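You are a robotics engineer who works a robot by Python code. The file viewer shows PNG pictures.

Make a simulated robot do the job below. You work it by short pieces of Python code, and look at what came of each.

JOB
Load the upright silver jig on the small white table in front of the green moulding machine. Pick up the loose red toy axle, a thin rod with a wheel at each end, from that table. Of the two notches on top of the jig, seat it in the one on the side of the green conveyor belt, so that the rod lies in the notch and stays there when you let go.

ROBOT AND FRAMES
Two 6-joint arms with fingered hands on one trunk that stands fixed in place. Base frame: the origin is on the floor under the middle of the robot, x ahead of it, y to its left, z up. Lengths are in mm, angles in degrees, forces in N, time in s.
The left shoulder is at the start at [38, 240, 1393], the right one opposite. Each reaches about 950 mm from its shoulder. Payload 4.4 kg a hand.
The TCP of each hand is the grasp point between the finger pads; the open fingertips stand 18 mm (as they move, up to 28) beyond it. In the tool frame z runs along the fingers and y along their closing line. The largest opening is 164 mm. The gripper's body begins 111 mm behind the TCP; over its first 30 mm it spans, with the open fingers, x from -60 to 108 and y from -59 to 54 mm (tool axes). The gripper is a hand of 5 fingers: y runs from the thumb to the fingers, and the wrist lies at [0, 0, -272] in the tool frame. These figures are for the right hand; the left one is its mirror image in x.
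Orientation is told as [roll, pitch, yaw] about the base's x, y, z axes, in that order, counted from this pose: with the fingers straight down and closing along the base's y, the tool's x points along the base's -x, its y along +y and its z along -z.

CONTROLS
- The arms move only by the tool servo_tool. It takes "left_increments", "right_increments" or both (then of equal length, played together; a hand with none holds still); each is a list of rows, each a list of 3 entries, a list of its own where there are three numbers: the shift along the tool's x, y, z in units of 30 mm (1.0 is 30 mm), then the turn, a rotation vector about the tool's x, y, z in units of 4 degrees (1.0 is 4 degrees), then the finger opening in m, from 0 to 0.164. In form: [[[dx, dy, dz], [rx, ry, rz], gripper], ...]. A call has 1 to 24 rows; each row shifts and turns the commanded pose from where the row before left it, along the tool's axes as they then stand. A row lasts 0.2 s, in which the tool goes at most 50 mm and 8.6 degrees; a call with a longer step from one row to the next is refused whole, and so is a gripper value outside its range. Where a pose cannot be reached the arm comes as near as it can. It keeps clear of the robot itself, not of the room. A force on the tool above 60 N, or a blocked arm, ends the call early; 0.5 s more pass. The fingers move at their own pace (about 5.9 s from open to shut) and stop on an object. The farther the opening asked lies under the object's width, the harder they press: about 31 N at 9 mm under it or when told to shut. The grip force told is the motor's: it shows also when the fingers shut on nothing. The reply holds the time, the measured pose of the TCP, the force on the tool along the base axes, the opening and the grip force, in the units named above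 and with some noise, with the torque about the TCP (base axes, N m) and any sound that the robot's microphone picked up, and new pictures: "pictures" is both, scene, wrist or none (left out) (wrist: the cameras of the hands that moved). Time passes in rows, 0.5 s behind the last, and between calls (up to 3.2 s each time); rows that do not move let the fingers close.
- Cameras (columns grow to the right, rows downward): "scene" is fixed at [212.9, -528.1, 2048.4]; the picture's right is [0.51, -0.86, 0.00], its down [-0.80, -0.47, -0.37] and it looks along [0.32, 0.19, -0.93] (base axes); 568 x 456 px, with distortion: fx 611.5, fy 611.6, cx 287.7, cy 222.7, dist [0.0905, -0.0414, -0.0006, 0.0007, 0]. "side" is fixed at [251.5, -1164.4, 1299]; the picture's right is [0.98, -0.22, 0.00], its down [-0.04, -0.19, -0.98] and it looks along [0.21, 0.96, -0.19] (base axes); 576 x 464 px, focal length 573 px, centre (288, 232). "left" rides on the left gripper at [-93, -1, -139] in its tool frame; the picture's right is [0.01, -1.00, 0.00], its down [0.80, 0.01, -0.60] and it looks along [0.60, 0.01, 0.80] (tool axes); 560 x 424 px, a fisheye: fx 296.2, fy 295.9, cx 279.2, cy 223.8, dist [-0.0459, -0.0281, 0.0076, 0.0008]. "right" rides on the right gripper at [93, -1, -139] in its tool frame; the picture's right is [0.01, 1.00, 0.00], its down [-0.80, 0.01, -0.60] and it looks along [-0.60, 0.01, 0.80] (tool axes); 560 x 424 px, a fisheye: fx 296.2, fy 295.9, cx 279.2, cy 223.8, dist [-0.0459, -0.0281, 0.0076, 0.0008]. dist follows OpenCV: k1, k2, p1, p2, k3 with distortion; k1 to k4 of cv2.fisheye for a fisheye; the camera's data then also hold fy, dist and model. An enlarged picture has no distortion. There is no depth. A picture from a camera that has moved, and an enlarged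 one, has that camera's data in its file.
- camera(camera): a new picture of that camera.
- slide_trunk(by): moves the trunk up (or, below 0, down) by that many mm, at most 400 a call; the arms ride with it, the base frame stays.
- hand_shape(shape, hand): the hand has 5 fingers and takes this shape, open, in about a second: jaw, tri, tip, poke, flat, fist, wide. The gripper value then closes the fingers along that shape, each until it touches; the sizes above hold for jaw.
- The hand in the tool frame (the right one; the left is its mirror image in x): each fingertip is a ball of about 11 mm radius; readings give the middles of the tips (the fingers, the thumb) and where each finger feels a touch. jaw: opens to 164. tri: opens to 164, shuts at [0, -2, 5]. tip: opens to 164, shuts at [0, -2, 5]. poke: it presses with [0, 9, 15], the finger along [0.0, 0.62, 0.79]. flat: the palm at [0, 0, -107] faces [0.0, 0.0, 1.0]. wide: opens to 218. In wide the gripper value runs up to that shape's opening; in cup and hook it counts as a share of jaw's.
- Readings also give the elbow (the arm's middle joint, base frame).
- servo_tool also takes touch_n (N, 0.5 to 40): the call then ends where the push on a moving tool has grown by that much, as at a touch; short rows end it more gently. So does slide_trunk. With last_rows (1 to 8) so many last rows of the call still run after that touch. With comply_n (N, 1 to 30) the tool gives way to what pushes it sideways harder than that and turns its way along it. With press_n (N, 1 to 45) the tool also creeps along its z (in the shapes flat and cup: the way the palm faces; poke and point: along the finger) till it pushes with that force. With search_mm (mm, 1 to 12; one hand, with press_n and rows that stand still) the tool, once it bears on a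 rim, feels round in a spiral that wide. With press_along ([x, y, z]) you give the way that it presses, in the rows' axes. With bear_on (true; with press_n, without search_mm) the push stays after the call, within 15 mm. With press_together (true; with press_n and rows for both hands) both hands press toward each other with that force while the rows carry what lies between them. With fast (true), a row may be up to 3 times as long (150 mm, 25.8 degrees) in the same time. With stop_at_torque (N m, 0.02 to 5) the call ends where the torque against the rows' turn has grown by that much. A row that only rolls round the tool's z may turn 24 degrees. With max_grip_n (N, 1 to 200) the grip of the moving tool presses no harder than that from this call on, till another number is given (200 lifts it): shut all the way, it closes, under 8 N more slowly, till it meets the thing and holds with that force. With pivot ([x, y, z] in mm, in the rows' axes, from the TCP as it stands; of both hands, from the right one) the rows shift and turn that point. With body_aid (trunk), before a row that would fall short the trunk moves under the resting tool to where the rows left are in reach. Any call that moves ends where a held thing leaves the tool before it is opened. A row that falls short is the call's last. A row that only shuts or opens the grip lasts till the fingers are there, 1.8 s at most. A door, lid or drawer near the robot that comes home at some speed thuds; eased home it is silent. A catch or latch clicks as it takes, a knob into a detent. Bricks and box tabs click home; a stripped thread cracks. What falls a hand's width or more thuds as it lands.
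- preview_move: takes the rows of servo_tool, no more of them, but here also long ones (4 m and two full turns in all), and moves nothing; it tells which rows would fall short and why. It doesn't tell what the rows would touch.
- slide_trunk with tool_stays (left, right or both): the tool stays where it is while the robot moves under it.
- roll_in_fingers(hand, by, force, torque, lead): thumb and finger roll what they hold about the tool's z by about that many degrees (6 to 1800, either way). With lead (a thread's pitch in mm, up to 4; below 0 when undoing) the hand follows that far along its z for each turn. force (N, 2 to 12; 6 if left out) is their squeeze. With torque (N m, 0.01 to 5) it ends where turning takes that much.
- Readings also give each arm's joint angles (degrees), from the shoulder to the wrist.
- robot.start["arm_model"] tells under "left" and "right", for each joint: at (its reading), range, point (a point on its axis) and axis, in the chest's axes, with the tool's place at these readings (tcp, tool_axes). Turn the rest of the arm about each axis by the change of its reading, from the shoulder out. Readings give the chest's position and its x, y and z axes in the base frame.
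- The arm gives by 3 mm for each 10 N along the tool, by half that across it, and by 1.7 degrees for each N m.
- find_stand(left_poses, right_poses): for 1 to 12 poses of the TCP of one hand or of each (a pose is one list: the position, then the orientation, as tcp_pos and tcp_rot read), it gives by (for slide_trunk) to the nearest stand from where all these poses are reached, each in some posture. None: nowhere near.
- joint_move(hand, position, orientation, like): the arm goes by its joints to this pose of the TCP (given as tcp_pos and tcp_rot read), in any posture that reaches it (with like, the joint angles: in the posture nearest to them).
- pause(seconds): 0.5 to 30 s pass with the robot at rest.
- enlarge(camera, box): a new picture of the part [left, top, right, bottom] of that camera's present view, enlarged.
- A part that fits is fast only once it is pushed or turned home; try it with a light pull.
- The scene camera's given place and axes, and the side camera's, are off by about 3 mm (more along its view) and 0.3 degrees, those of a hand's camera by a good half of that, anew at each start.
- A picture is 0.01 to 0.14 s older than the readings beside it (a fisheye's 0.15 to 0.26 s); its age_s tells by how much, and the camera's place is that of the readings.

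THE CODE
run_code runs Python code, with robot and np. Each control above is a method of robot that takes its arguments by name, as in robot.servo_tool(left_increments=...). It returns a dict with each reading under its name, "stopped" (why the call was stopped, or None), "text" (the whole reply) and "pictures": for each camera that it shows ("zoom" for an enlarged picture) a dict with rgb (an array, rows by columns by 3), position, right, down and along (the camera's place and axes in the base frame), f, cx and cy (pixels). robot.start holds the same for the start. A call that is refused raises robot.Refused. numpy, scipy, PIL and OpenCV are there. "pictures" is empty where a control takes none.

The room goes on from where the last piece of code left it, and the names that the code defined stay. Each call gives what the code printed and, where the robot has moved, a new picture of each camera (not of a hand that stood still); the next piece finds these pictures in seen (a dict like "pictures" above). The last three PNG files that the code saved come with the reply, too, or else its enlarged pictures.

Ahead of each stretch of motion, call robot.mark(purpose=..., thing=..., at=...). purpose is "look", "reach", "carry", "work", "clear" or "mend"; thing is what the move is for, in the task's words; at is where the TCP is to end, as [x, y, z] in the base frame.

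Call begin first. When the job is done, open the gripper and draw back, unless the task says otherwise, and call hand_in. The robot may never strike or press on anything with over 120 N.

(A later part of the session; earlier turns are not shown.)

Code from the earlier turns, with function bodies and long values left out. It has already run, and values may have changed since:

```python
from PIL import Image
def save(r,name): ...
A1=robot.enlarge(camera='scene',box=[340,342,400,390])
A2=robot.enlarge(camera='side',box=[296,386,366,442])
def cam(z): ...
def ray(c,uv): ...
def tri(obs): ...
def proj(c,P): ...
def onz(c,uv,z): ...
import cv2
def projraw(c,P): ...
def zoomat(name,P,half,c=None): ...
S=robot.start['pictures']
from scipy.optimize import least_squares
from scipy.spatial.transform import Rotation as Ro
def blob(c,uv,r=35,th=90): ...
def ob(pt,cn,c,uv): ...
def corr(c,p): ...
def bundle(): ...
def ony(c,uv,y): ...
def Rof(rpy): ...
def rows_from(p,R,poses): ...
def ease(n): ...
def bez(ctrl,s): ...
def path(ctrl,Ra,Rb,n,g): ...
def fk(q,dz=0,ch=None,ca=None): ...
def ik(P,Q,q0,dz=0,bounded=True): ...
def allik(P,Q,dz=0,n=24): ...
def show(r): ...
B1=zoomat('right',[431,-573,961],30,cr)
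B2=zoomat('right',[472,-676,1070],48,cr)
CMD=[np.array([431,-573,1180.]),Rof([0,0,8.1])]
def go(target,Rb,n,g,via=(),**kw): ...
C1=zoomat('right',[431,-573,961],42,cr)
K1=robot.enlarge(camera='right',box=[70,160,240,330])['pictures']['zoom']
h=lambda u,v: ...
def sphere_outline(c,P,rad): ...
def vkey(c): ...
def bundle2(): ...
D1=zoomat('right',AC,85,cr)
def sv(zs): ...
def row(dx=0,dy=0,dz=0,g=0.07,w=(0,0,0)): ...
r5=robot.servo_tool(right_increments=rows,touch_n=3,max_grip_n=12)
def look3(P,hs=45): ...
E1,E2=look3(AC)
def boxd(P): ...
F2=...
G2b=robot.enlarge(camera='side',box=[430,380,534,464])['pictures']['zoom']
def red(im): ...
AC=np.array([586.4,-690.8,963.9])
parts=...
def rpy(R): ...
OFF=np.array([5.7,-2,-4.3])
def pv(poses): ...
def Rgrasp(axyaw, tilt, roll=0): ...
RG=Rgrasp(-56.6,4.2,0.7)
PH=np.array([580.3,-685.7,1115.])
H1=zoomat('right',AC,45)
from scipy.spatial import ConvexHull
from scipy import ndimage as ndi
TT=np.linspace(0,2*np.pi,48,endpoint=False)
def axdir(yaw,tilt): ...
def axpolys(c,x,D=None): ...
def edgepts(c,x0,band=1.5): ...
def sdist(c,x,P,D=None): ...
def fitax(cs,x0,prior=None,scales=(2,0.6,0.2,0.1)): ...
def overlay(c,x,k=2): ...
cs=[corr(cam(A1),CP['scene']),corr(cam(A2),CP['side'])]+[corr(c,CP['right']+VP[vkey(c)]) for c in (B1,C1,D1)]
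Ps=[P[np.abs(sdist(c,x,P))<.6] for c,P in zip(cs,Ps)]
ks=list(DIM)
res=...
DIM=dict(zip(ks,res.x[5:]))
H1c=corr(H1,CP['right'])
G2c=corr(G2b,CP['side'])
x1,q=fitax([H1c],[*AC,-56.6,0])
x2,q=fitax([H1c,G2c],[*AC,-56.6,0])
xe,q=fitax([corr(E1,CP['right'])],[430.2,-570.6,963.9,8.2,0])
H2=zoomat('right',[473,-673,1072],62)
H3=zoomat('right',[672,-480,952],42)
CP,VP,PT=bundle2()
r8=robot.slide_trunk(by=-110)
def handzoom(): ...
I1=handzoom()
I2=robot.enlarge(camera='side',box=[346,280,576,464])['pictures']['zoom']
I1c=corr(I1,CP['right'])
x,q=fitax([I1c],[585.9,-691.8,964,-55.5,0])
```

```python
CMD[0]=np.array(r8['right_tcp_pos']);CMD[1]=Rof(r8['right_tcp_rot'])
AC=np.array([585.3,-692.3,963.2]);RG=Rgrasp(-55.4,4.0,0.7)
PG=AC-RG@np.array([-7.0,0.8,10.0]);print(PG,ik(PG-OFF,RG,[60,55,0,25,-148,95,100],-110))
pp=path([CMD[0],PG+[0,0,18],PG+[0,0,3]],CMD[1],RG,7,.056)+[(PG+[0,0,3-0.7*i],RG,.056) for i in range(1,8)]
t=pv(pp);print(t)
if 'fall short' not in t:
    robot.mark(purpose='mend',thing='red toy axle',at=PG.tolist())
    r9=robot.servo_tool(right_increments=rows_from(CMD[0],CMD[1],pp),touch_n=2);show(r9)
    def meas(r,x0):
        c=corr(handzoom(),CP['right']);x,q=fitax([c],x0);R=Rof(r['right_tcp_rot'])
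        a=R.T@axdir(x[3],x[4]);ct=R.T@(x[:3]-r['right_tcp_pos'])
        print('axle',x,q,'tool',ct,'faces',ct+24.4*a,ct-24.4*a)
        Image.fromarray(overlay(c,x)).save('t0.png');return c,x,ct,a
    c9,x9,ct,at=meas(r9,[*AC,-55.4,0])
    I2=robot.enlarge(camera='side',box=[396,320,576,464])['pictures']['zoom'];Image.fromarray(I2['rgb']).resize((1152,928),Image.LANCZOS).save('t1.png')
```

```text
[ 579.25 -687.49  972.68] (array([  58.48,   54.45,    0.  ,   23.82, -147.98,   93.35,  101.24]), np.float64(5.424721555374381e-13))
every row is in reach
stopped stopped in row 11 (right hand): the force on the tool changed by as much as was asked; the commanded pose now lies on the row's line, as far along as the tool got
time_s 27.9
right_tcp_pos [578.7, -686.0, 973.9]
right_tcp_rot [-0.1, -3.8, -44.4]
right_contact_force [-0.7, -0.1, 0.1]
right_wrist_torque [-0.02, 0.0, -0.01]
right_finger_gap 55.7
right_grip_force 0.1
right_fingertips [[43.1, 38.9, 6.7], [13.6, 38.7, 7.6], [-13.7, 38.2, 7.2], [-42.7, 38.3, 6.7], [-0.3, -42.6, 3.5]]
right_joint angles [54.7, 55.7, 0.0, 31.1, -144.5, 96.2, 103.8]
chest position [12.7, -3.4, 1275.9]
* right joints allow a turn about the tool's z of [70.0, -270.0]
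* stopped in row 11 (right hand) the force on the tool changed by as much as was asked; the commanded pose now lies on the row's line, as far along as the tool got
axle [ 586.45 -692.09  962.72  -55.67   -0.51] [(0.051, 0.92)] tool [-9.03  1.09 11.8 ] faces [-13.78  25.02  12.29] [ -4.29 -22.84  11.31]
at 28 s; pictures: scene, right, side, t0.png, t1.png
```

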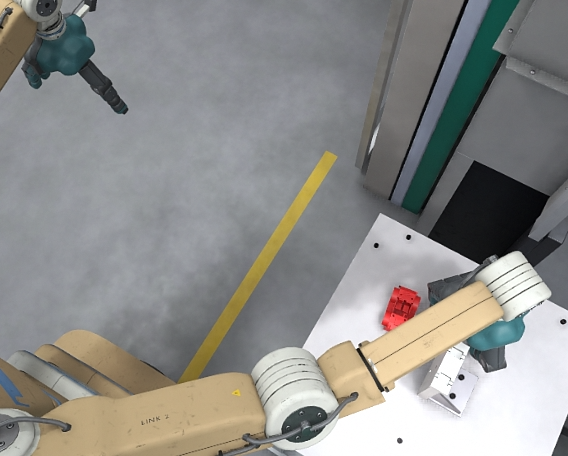

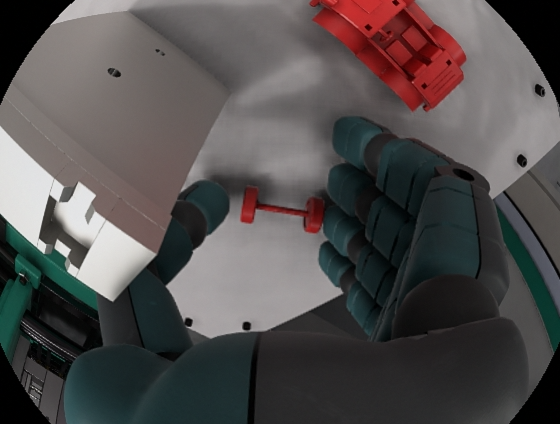

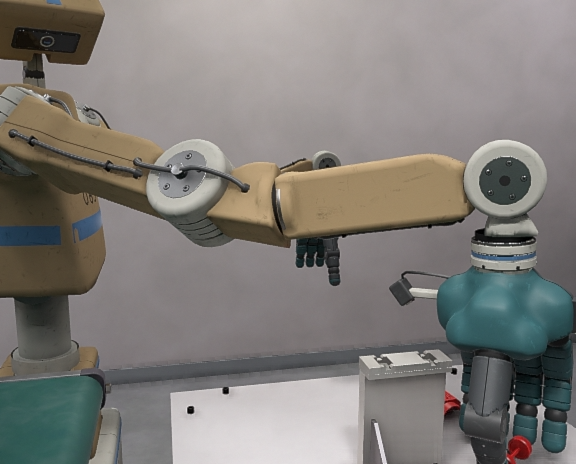

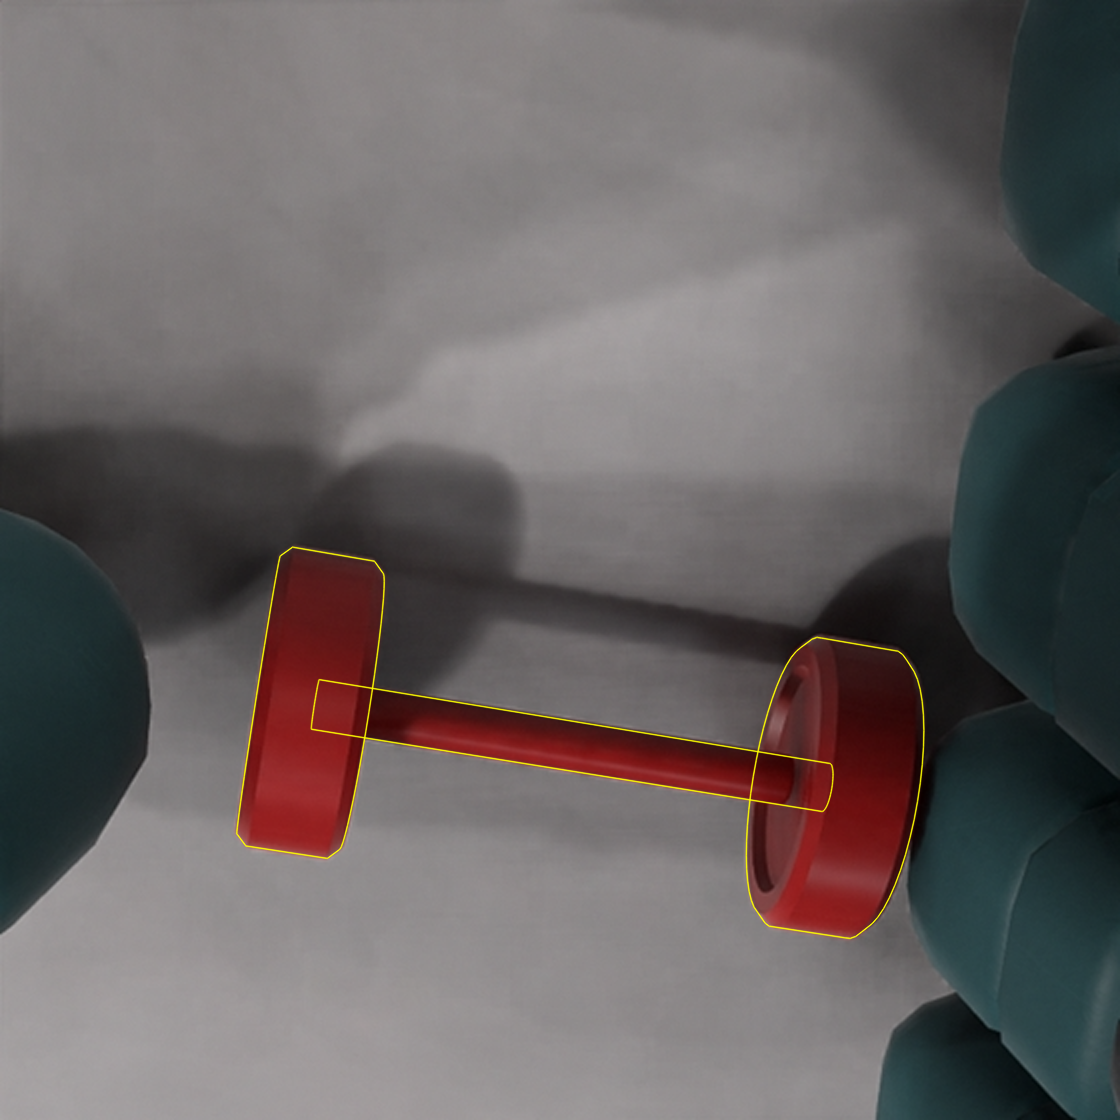

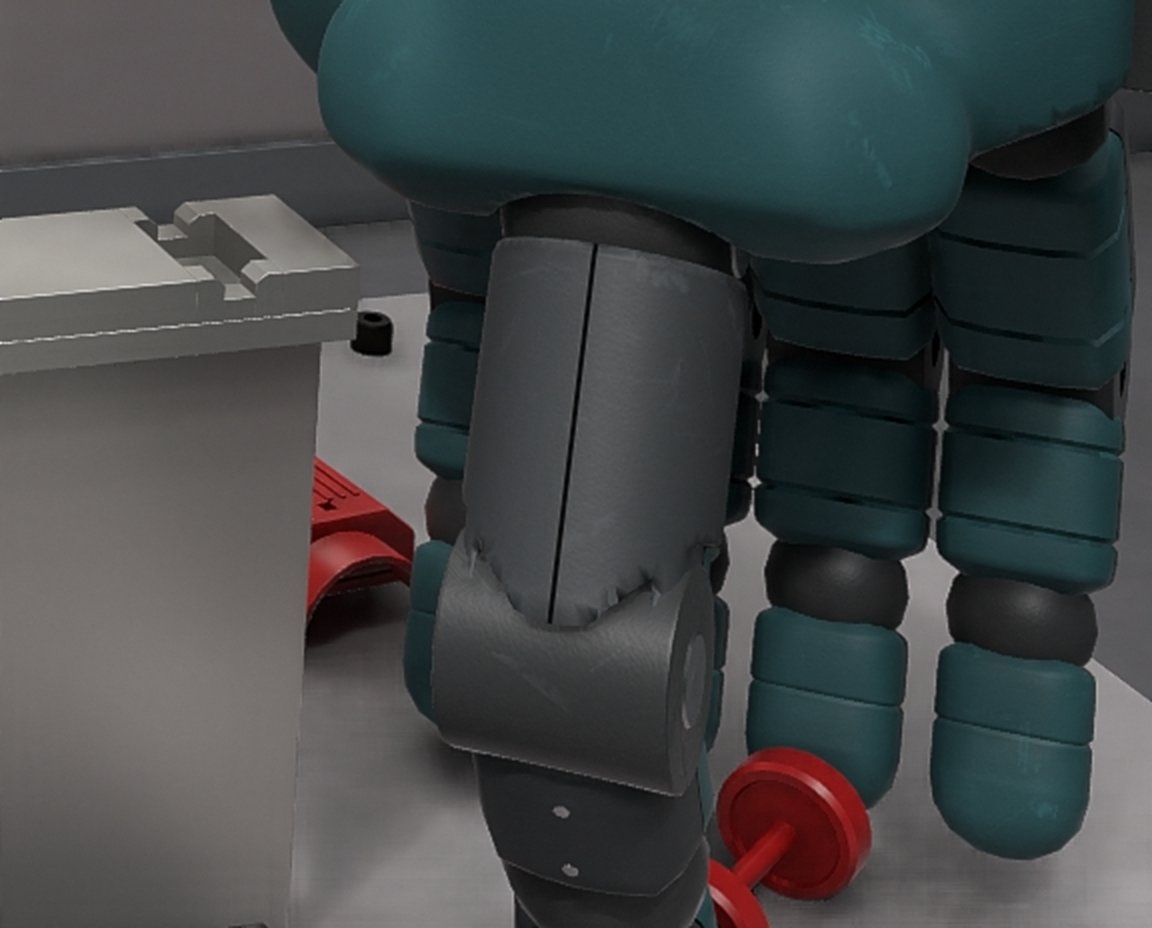

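```python
CPH=np.array([0.1,0.57,-2.2,0.03,0.11,0.0])*0.7+CP['right']*0.3
def meas(r,x0):
    c=corr(handzoom(),CPH);x,q=fitax([c],x0);R=Rof(r['right_tcp_rot'])
    a=R.T@axdir(x[3],x[4]);ct=R.T@(x[:3]-r['right_tcp_pos'])
    print('axle',x,q,'tool',ct,'faces',ct+24.4*a,ct-24.4*a)
    Image.fromarray(overlay(c,x)).save('t0.png');return c,x,ct,a
robot.mark(purpose='mend',thing='red toy axle',at=[580.2,-686.6,974])
rows=[row(-.8,.4,0,.056),row(-.7,.3,0,.052)]+[row(g=.040)]*5
r10=robot.servo_tool(right_increments=rows,max_grip_n=5);show(r10)
c10,x10,ct,at=meas(r10,x9)
I3=robot.enlarge(camera='side',box=[476,384,576,464])['pictures']['zoom'];Image.fromarray(I3['rgb']).save('t1.png')
```

```text
stopped None
time_s 30.7
right_tcp_pos [577.8, -685.1, 973.1]
right_tcp_rot [0.0, -3.9, -44.3]
right_contact_force [0.4, -0.5, 0.6]
right_wrist_torque [0.01, -0.01, -0.05]
right_finger_gap 43.0
right_grip_force 4.8
right_fingertips [[43.3, 33.7, 6.5], [13.5, 34.3, 7.4], [-14.5, 33.6, 7.4], [-42.4, 33.9, 6.6], [-0.4, -34.6, 3.7]]
right_joint angles [54.5, 55.7, 0.0, 31.7, -144.4, 96.3, 104.1]
chest position [12.5, -3.3, 1275.9]
* left_mean force [-0.02, -0.03, 0.28]
* right_mean force [0.12, 0.1, 0.51]
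* right_touch [None, None, [-11.9, 24.4, 7.8], None, [-3.3, -22.5, 3.2]]
* right joints allow a turn about the tool's z of [70.0, -270.0]
axle [ 584.63 -692.47  963.56  -56.63   -0.68] [(0.059, 0.81)] tool [-9.37 -0.5  10.2 ] faces [-14.55  23.33  10.85] [ -4.19 -24.34   9.56]
at 31 s; pictures: scene, right, side, t0.png, t1.png
```

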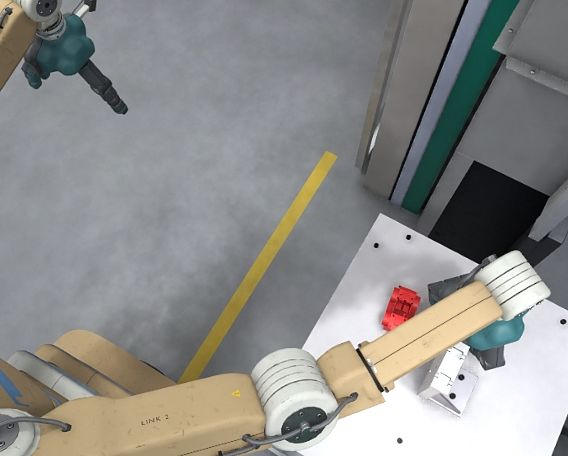

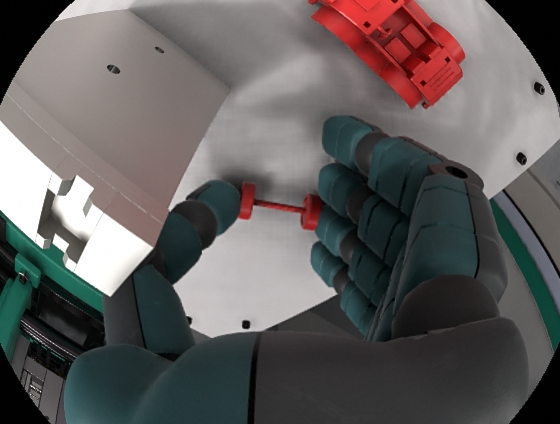

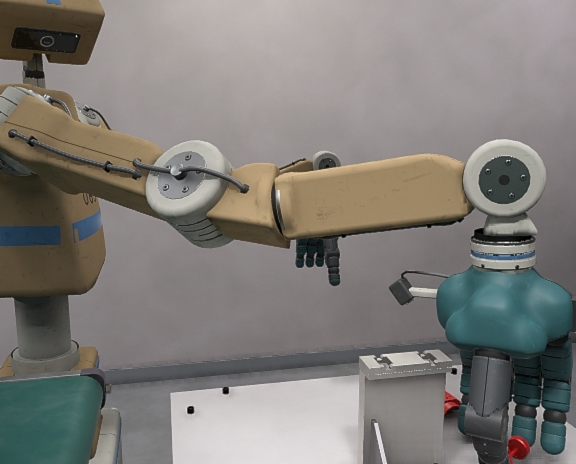

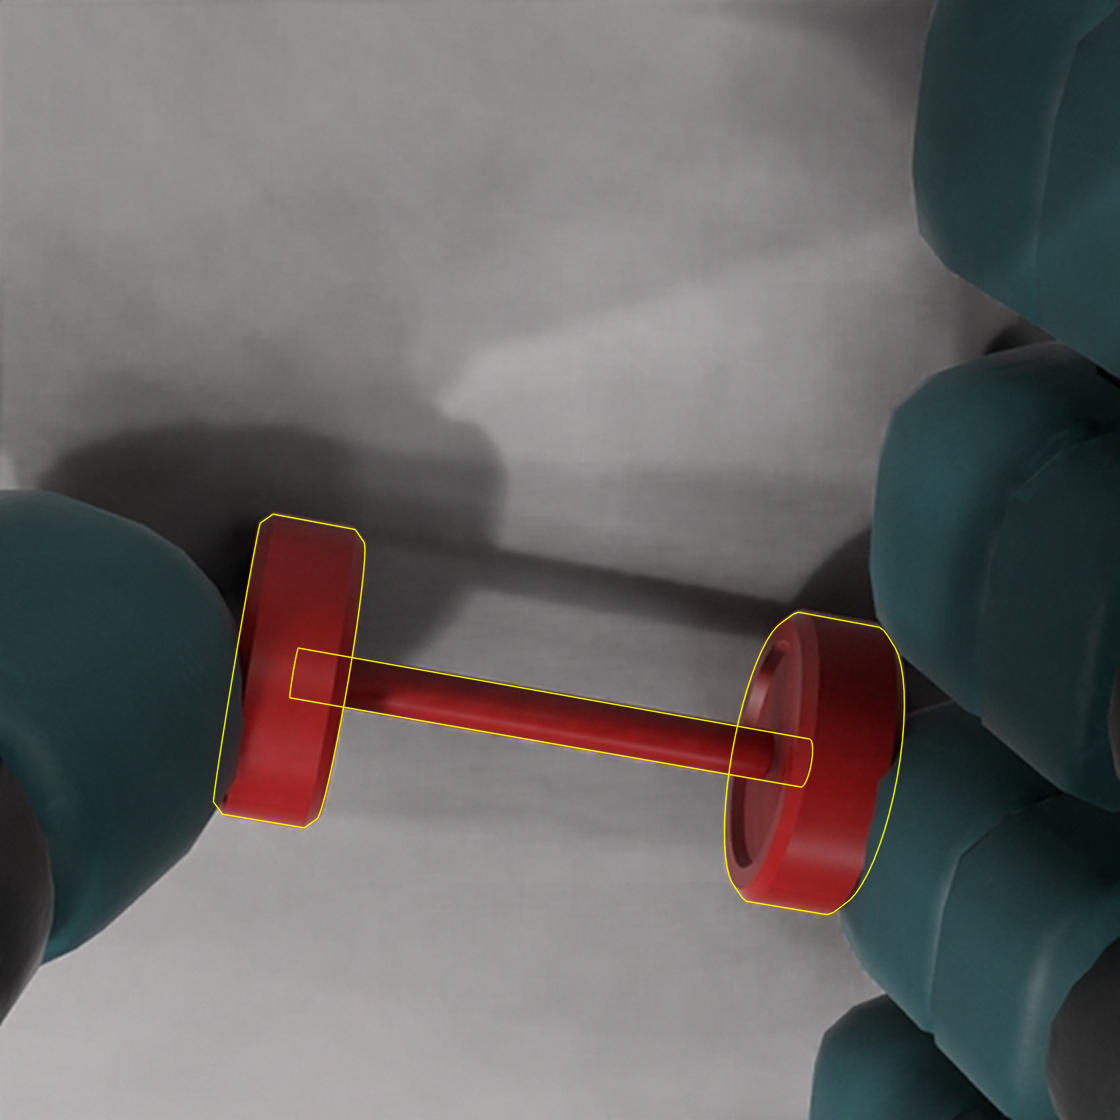

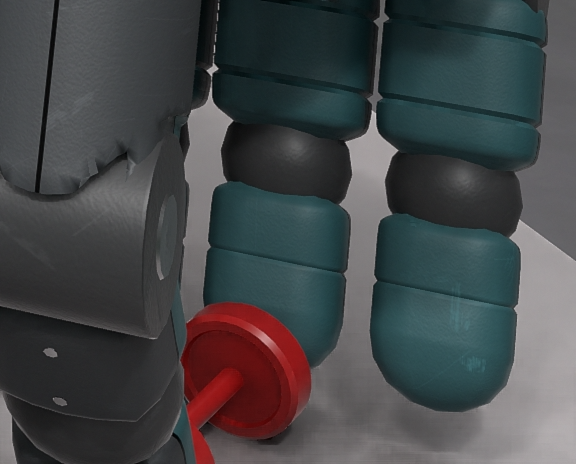

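```python
CMD[0]=np.array(r10['right_tcp_pos']);CMD[1]=Rof(r10['right_tcp_rot'])
robot.mark(purpose='mend',thing='red toy axle',at=(CMD[0]+[0,0,10]).tolist())
r11=go(CMD[0]+[0,0,10],CMD[1],4,.040)
c11,x11,ct,at=meas(r11,x10+[0,0,10,0,0])
r12=robot.pause(seconds=2);show(r12)
c12,x12,ct,at=meas(r12,x11)
for c in (c10,c11,c12):
    ys,xs=np.nonzero(red(c['rgb']));print(xs.mean(),ys.mean(),len(xs))
```

```text
stopped None
time_s 31.8
right_tcp_pos [577.5, -685.6, 982.8]
right_tcp_rot [0.0, -3.8, -44.4]
right_contact_force [0.6, 0.1, 0.3]
right_wrist_torque [0.0, 0.0, 0.0]
right_finger_gap 43.0
right_grip_force 4.7
right_fingertips [[43.3, 33.7, 6.5], [13.5, 34.3, 7.4], [-14.5, 33.6, 7.4], [-42.4, 33.9, 6.6], [-0.4, -34.6, 3.7]]
right_joint angles [54.7, 56.2, 0.0, 32.5, -144.3, 97.6, 104.3]
chest position [12.7, -3.3, 1275.9]
* right_touch [None, None, [-12.4, 25.6, 6.2], None, [-3.4, -23.0, 3.2]]
* right joints allow a turn about the tool's z of [70.0, -270.0]
axle [ 584.58 -691.99  973.41  -56.72   -0.59] [(0.063, 0.82)] tool [-8.89  0.39 10.  ] faces [-14.06  24.22  10.6 ] [ -3.71 -23.45   9.41]
stopped None
time_s 33.8
right_tcp_pos [577.5, -685.7, 982.9]
right_tcp_rot [0.0, -3.8, -44.4]
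right_contact_force [-0.4, -0.1, -0.7]
right_wrist_torque [-0.02, -0.03, 0.01]
right_finger_gap 43.0
right_grip_force 5.2
right_fingertips [[43.3, 33.7, 6.5], [13.5, 34.3, 7.4], [-14.5, 33.6, 7.4], [-42.4, 33.9, 6.6], [-0.4, -34.6, 3.7]]
right_joint angles [54.8, 56.2, 0.0, 32.5, -144.3, 97.5, 104.3]
chest position [12.7, -3.4, 1275.9]
* left_mean force [0.14, 0.12, 0.07]
* right_mean force [0.05, 0.1, 0.05]
* right_touch [None, None, [-11.2, 25.4, 7.7], None, [-3.2, -23.1, 2.1]]
axle [ 584.66 -692.1   973.4   -56.69   -0.58] [(0.063, 0.82)] tool [-8.94  0.44 10.12] faces [-14.11  24.28  10.71] [ -3.78 -23.4    9.53]
286.6913531699218 359.61707519552584 22887
287.6480024612139 360.1587922471762 22753
287.5926853927645 360.16202910018023 22749
at 34 s; pictures: scene, right, side, t0.png
```

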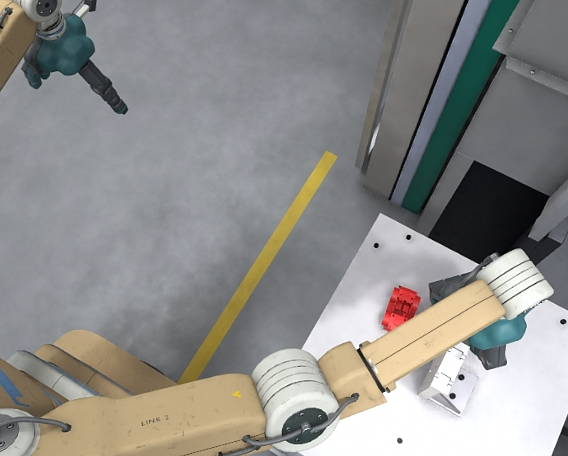

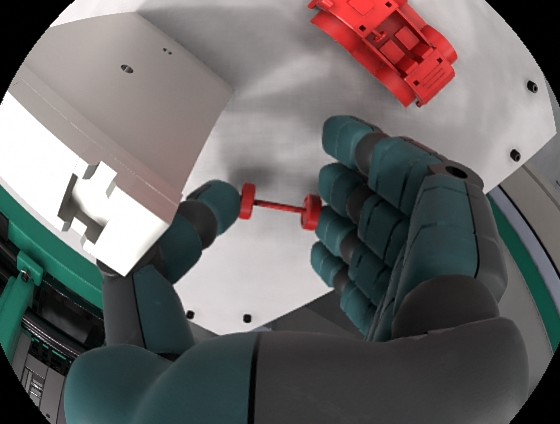

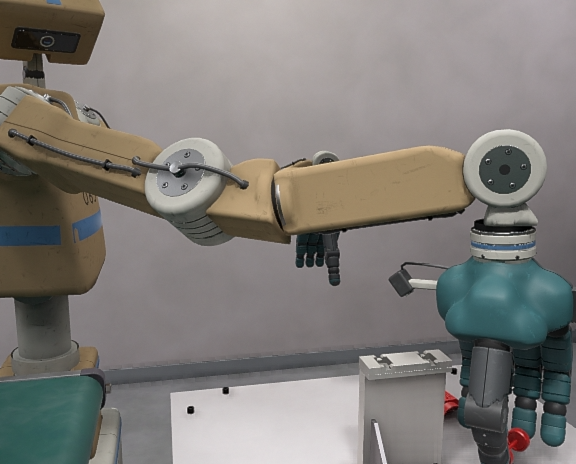

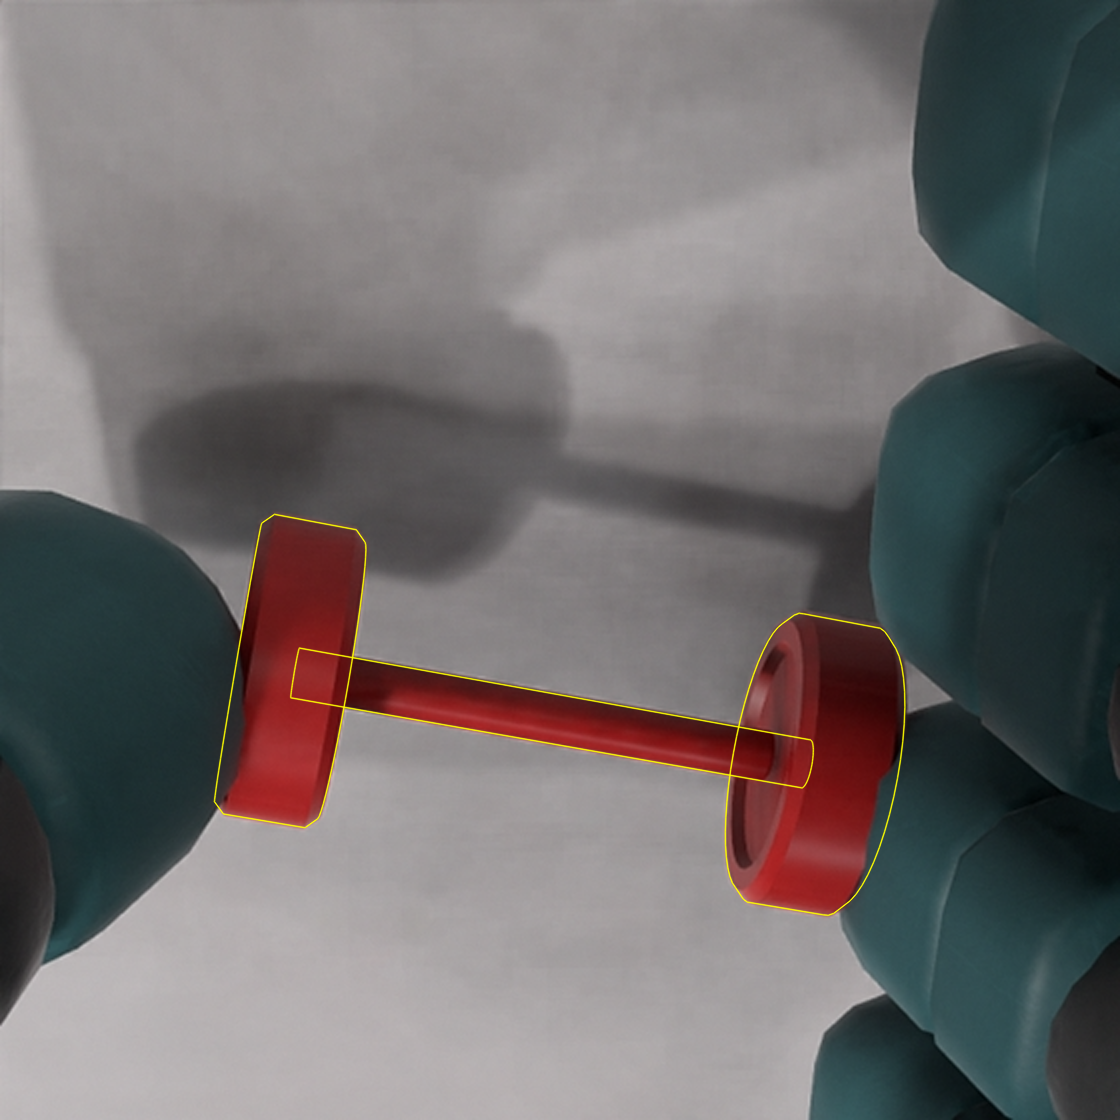

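```python
N=np.mean([PT[k] for k in ('pa+','pa-','pb+','pb-')],0);ZT=N[2];N[2]=ZT-1.75;print(N)
def Rplace(a,tilt):
    R=Rgrasp(0,tilt,0);v=R@a;w=np.cross(v,[0,1,0]);return Ro.from_rotvec(w/np.linalg.norm(w)*np.arcsin(np.linalg.norm(w))).as_matrix()@R
CT=np.array([-9.0,0.3,10.1]);AT=at.copy()
RP=Rplace(AT,6);HOV=N+[0,0,17]-RP@CT;print(HOV,rpy(RP))
CMD[0]=np.array(r12['right_tcp_pos']);CMD[1]=Rof(r12['right_tcp_rot'])
via=[[578,-686,1070],[580,-688,1130],[545,-682,1130],[HOV[0],HOV[1],1135]]
pp=path([CMD[0],*via,HOV],CMD[1],RP,200,.040)
parts={'knuckle':([[x,-69,-62] for x in (-16,0,16)],16.5),'mid':([[0,-48,-22]],15),'tip':([[0,-36,6]],16),'fingers':([[x,34,7] for x in (-43,-14,14,43)],13),'wheel':([CT+AT*l for l in (-20,20)],12.2),'palm':parts['palm'],'cam':parts['cam']}
ok=True
for k,(ps,rad_) in parts.items():
    m=min((round(float(boxd(p+R@np.array(q))-rad_),1),np.round(p).tolist()) for p,R,_ in pp for q in ps);print(k,m);ok&=m[0]>2
print([np.round(p).tolist() for p,_,_ in pp[::12]])
t=pv(path([CMD[0],*via,HOV],CMD[1],RP,24,.040));print(t)
if ok and 'fall short' not in t:
    robot.mark(purpose='carry',thing='red toy axle',at=HOV.tolist())
    r13=go(HOV,RP,24,.040,via=via)
    c13,x13,ct,at=meas(r13,[*(N+[0,0,17]),0,0])
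    M2=zoomat('side',N+[0,0,10],45,S['side']);Image.fromarray(overlay(corr(M2,CP['side']),x13)).save('t1.png')
```

```text
[ 450.94 -672.7  1068.75]
[ 441.21 -675.15 1094.83] [ 0.08 -6.14 12.3 ]
knuckle (17.4, [578.0, -686.0, 983.0])
mid (26.7, [578.0, -686.0, 983.0])
tip (12.6, [441.0, -675.0, 1095.0])
fingers (10.0, [441.0, -675.0, 1095.0])
wheel (2.6, [441.0, -675.0, 1095.0])
palm (13.4, [578.0, -686.0, 983.0])
cam (32.9, [578.0, -686.0, 983.0])
[[578.0, -686.0, 983.0], [578.0, -686.0, 986.0], [578.0, -686.0, 994.0], [578.0, -686.0, 1006.0], [578.0, -686.0, 1022.0], [577.0, -686.0, 1041.0], [575.0, -686.0, 1062.0], [570.0, -686.0, 1083.0], [559.0, -685.0, 1103.0], [540.0, -683.0, 1117.0], [518.0, -681.0, 1123.0], [497.0, -679.0, 1124.0], [477.0, -678.0, 1122.0], [460.0, -677.0, 1117.0], [448.0, -676.0, 1109.0], [442.0, -675.0, 1101.0], [441.0, -675.0, 1096.0]]
every row is in reach
stopped None
time_s 39.6
right_tcp_pos [440.5, -676.3, 1094.6]
right_tcp_rot [-0.1, -6.5, 12.5]
right_contact_force [-1.0, -0.1, -0.1]
right_wrist_torque [0.04, -0.05, -0.01]
right_finger_gap 43.0
right_grip_force 5.2
right_fingertips [[43.3, 33.7, 6.5], [13.5, 34.3, 7.4], [-14.5, 33.6, 7.4], [-42.4, 33.9, 6.6], [-0.4, -34.6, 3.7]]
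right_joint angles [19.9, 87.6, 0.0, 74.1, -94.1, 100.7, 67.5]
chest position [11.7, -4.4, 1275.6]
* right_touch [None, None, [-11.5, 24.3, 6.9], None, [-3.3, -23.1, 3.0]]
* right joints allow a turn about the tool's z of [100.0, -230.0]
axle [ 452.18 -672.71 1081.85    1.33    1.16] [(0.074, 0.77)] tool [-10.66   1.    14.05] faces [-15.41  24.93  14.05] [ -5.91 -22.94  14.04]
at 40 s; pictures: scene, right, side, t0.png, t1.png
```

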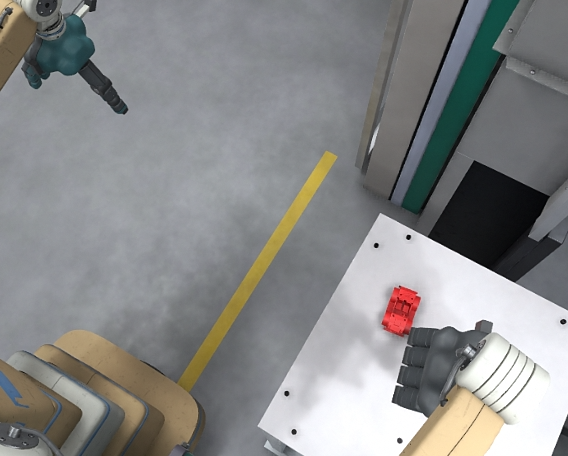

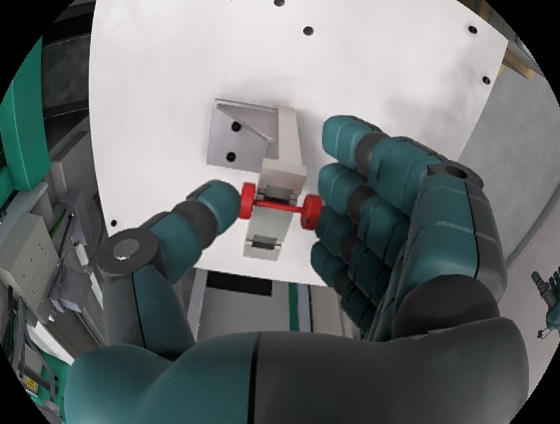

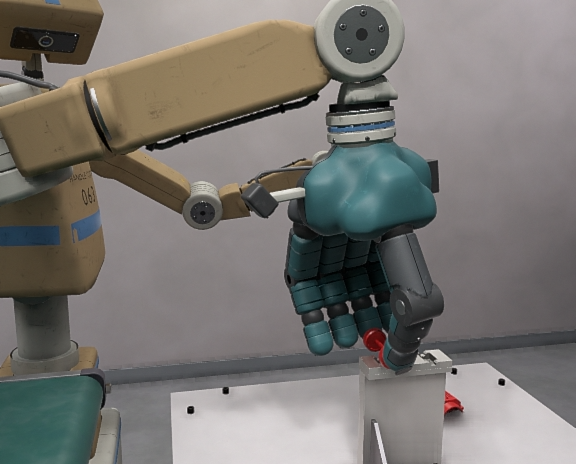

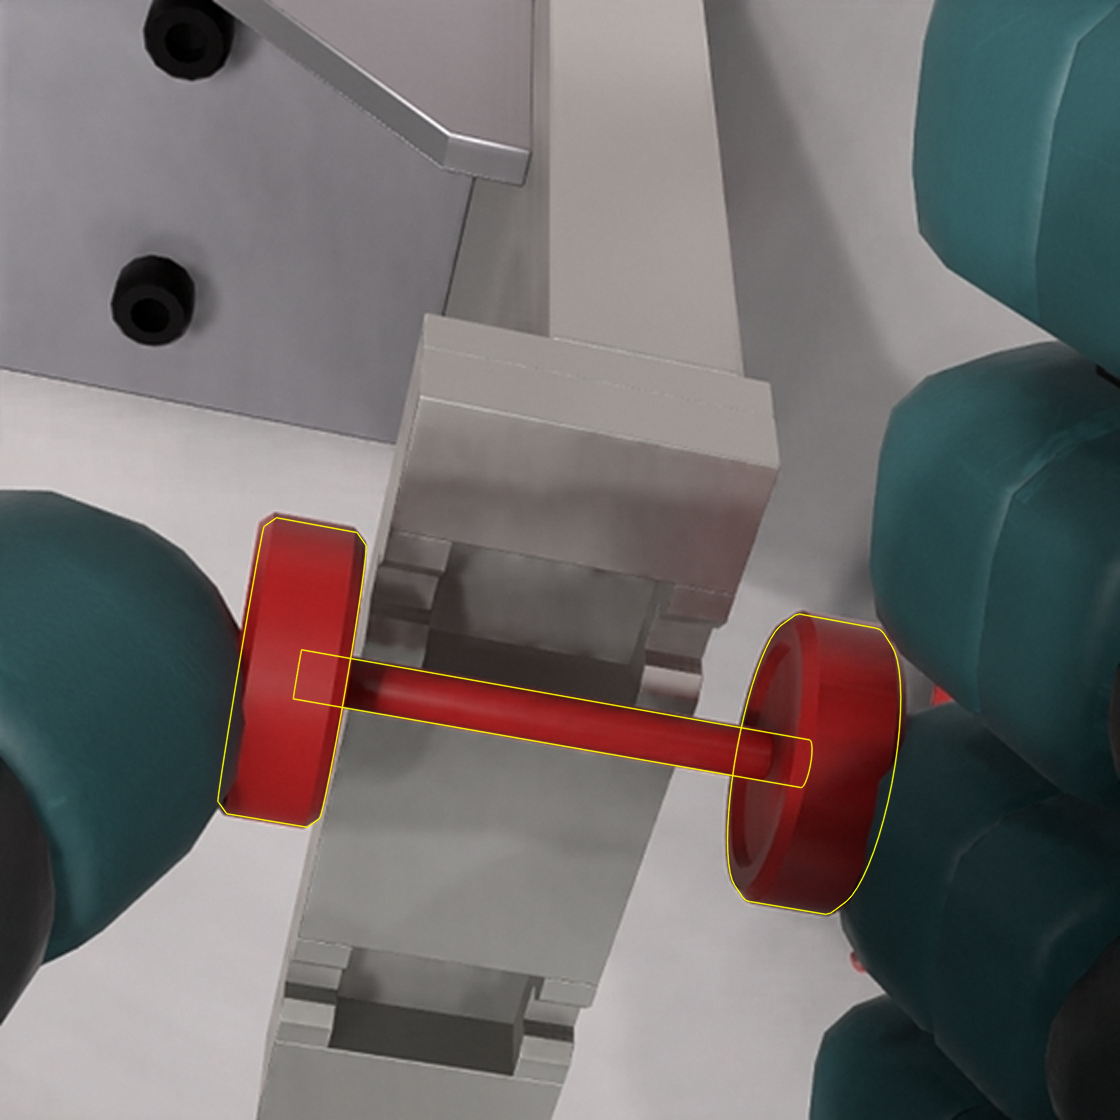

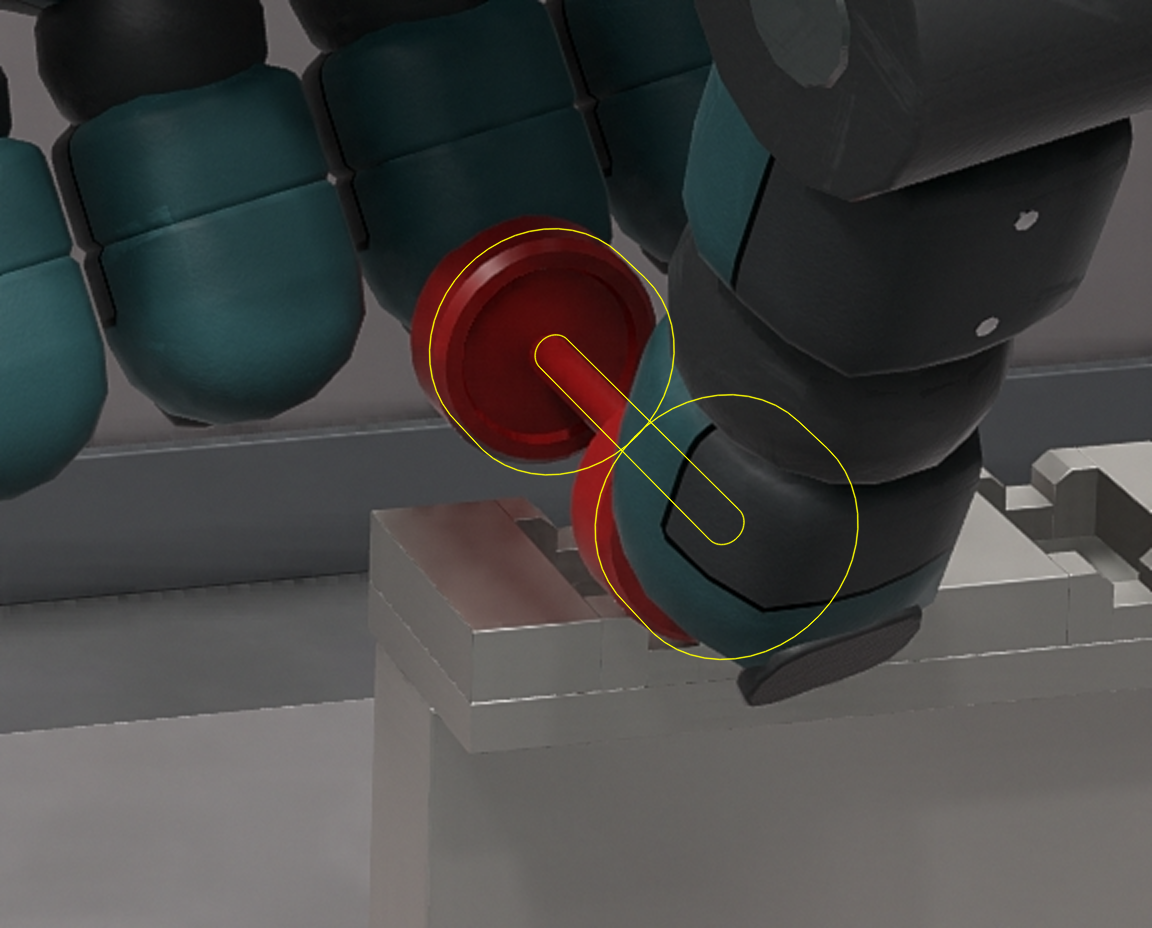

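```python
H2c=corr(H2,CP['right']+VP[vkey(H2)])
JP={k:PT[k].copy() for k in PT if k[0] in 'jp'}
for k,uv in {'qa+':(907,746),'qa-':(787,926),'qb+':(1001,843),'qb-':(880,1010)}.items(): JP[k]=onz(H2c,h(*uv),ZT);print(k,JP[k])
def register(c,pts,sp=0.7,sr=0.1):
    def f(p):
        cc=corr(c,p)
        return np.r_[p/np.array([sp]*3+[sr]*3),np.concatenate([(proj(cc,JP[k])-h(*uv))/1.0 for k,uv in pts.items()])]
    r=least_squares(f,np.zeros(6));print('reg',r.x,'res px',np.abs(r.fun[6:]).max());return corr(c,r.x),r.x
hc,hp=register(c13,{'jn-':(421,397),'jn+':(778,467),'pa-':(389,531),'pa+':(738,596),'qa-':(298,938),'qa+':(598,985),'qb-':(272,1042),'qb+':(564,1083)})
sc,sp_=register(corr(M2,CP['side']),{'jn+':(372,511),'jn-':(474,631),'pa+':(499,500),'pa-':(602,619),'qa-':(1068,577)},.4,.01)
x,q=fitax([hc,sc],[450.5,-673,1084,0,0]);print(x,q,'offset',x[:3]-N)
# hand-camera fit on the earlier dark-background picture, carried into this pose
hd=dict(hc);hd['rgb']=c12['rgb']
xb,q=fitax([hd,sc],x);print(xb,q,'offset',xb[:3]-N)
print(fitax([hd],x))
Image.fromarray(overlay(hc,xb)).save('t0.png');Image.fromarray(overlay(sc,xb)).save('t1.png')
```

```text
qa+ [ 489.78 -658.91 1070.5 ]
qa- [ 489.84 -686.38 1070.5 ]
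qb+ [ 503.8  -658.97 1070.5 ]
qb- [ 504.1  -686.45 1070.5 ]
reg [ 1.16 -1.15  0.18  0.03 -0.03  0.12] res px 2.2896186542217265
reg [ 0.01 -0.06 -0.06  0.   -0.   -0.  ] res px 1.2814145206509124
[ 449.86 -672.17 1082.46    0.84    0.92] [(0.092, 0.77), (0.881, 0.16)] offset [-1.09  0.53 13.71]
[ 449.67 -672.17 1082.65    0.18    0.15] [(0.062, 0.81), (0.902, 0.11)] offset [-1.27  0.53 13.9 ]
(array([ 450.02, -672.11, 1082.2 ,    0.2 ,    0.13]), [(0.062, 0.82)])
at 40 s; pictures: t0.png, t1.png
```

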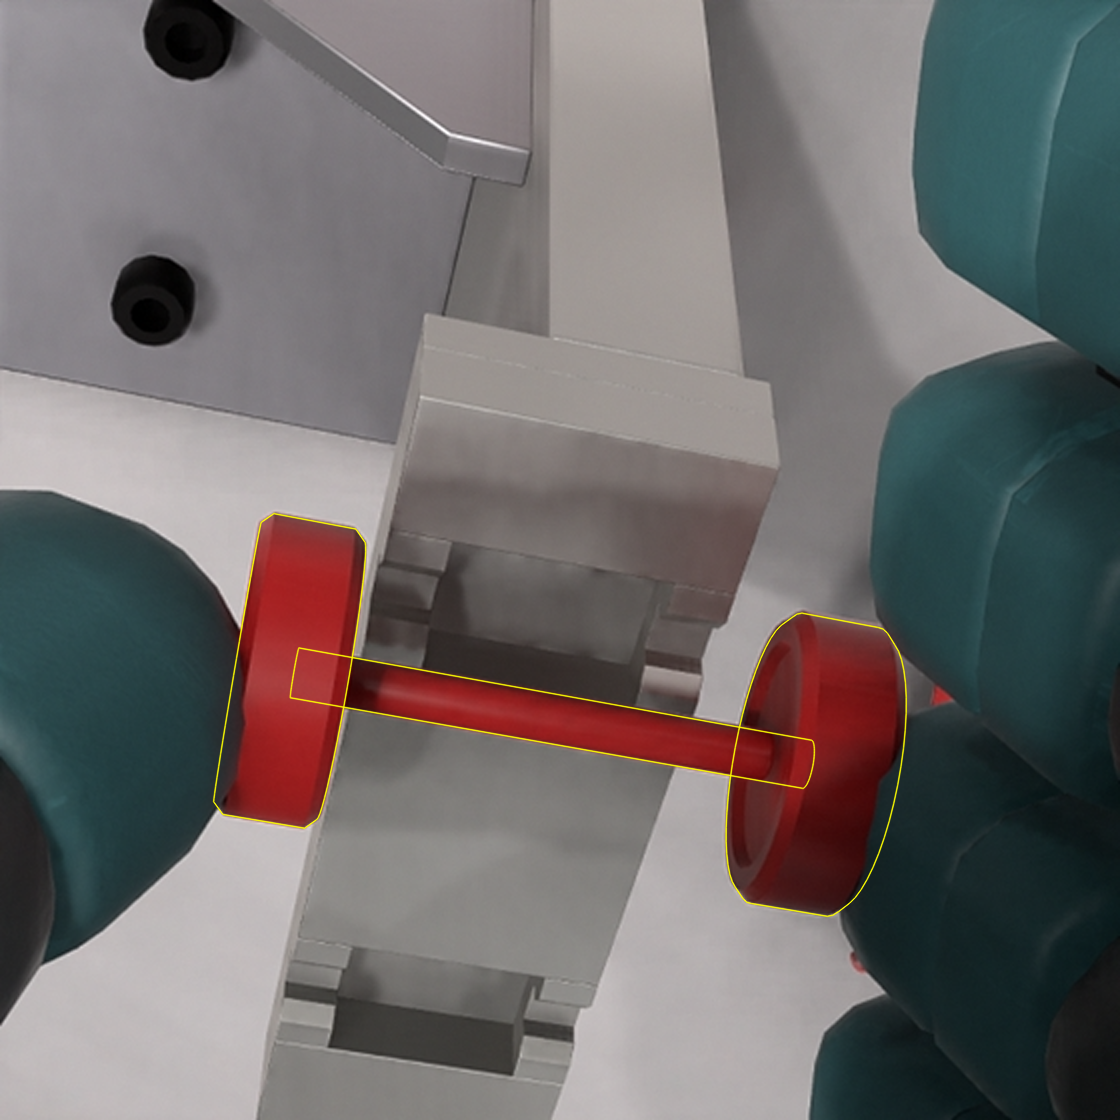

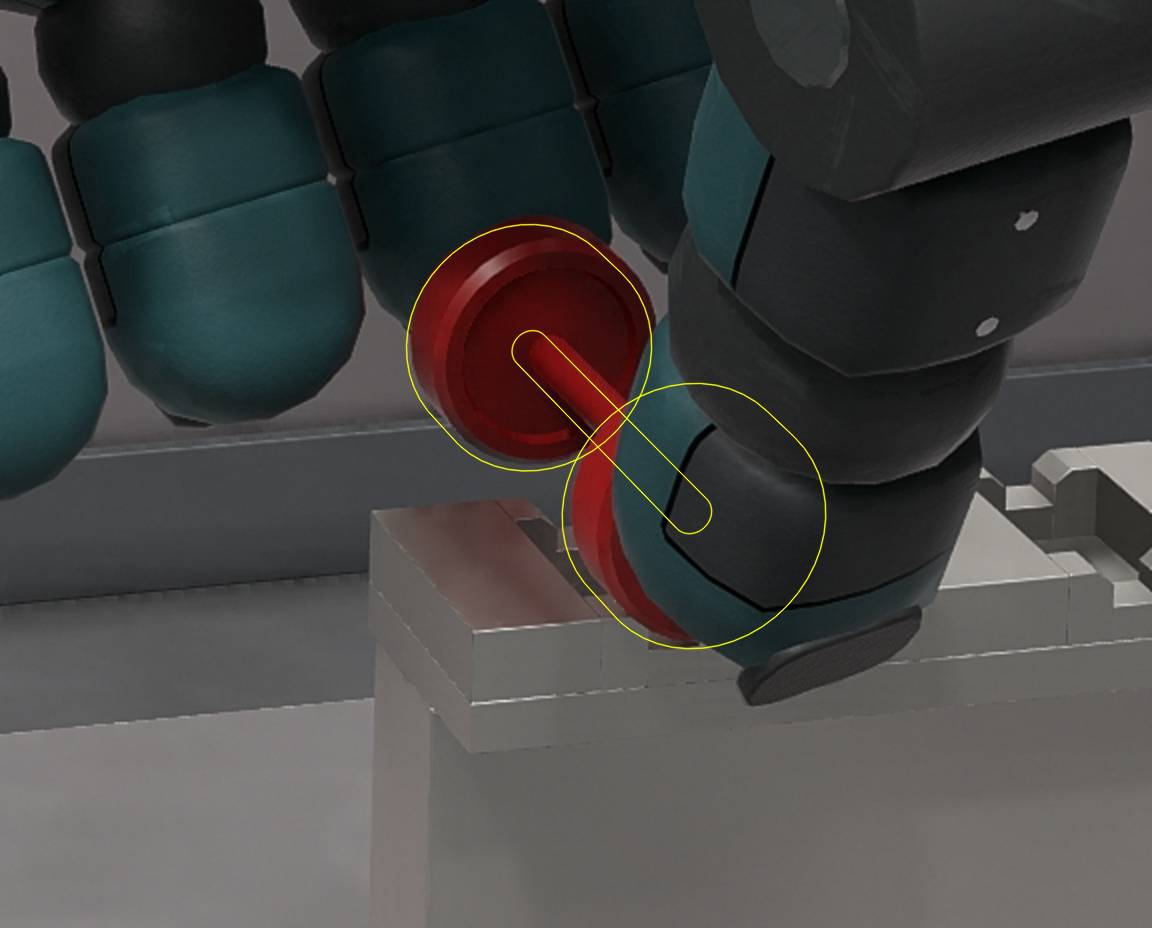

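```python
PK={'jn-':(421,397),'jn+':(778,467),'pa-':(389,531),'pa+':(738,596),'qa-':(298,938),'qa+':(598,985),'qb-':(272,1042),'qb+':(564,1083)}
def track(c0,c1,uv,guess=None,r=11,s=10):
    g=lambda c:cv2.resize(c['rgb'].mean(2).astype(np.float32),None,fx=2,fy=2,interpolation=cv2.INTER_CUBIC)
    a,b=g(c0),g(c1);guess=uv if guess is None else guess
    T_=cv2.getRectSubPix(a,(4*r+1,4*r+1),tuple(map(float,uv)));W=cv2.getRectSubPix(b,(4*(r+s)+1,)*2,tuple(map(float,guess)))
    m=cv2.matchTemplate(W,T_,cv2.TM_CCOEFF_NORMED);_,v,_,l=cv2.minMaxLoc(m)
    return (guess[0]+l[0]-2*s,guess[1]+l[1]-2*s),v
c14=corr(handzoom(),CPH);M3=corr(zoomat('side',N+[0,0,10],45,S['side']),CP['side']+sp_)
PK2={}
for k,uv in PK.items():
    PK2[k],v=track(c13,c14,uv);print(k,uv,PK2[k],round(v,2))
print('side wheel',track(M2,M3,(500,300),r=40))
hc,hp=register(c14,PK2,1.0,0.1)
hd=dict(hc);hd['rgb']=c12['rgb']
xb,q=fitax([hd,M3],xb);print(xb,q,'offset',xb[:3]-N)
print('hand only',fitax([hd],xb))
xs_,q=fitax([M3],xb+[.6,0,.6,0,0],prior=lambda x:np.array([(x[1]-xb[1])*20]),scales=(.4,.2,.1));print('side only',xs_,q)
Image.fromarray(overlay(hc,xb)).save('t0.png');Image.fromarray(overlay(M3,xb)).save('t1.png')
```

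```text
jn- (421, 397) (421, 397) 1.0
jn+ (778, 467) (778, 467) 1.0
pa- (389, 531) (389, 531) 1.0
pa+ (738, 596) (738, 596) 1.0
qa- (298, 938) (298, 938) 1.0
qa+ (598, 985) (598, 985) 1.0
qb- (272, 1042) (272, 1042) 1.0
qb+ (564, 1083) (564, 1083) 1.0
side wheel ((500, 300), 0.9986761808395386)
reg [ 1.27 -1.29  0.29 -0.   -0.06  0.12] res px 2.2375958832045058
[ 449.67 -672.15 1082.61    0.16    0.12] [(0.06, 0.82), (0.922, 0.11)] offset [-1.27  0.55 13.86]
hand only (array([ 450.08, -672.08, 1082.09,    0.19,    0.11]), [(0.062, 0.82)])
side only [ 450.35 -672.14 1083.35    0.72    0.58] [(0.154, 0.57)]
at 40 s; pictures: t0.png, t1.png
```

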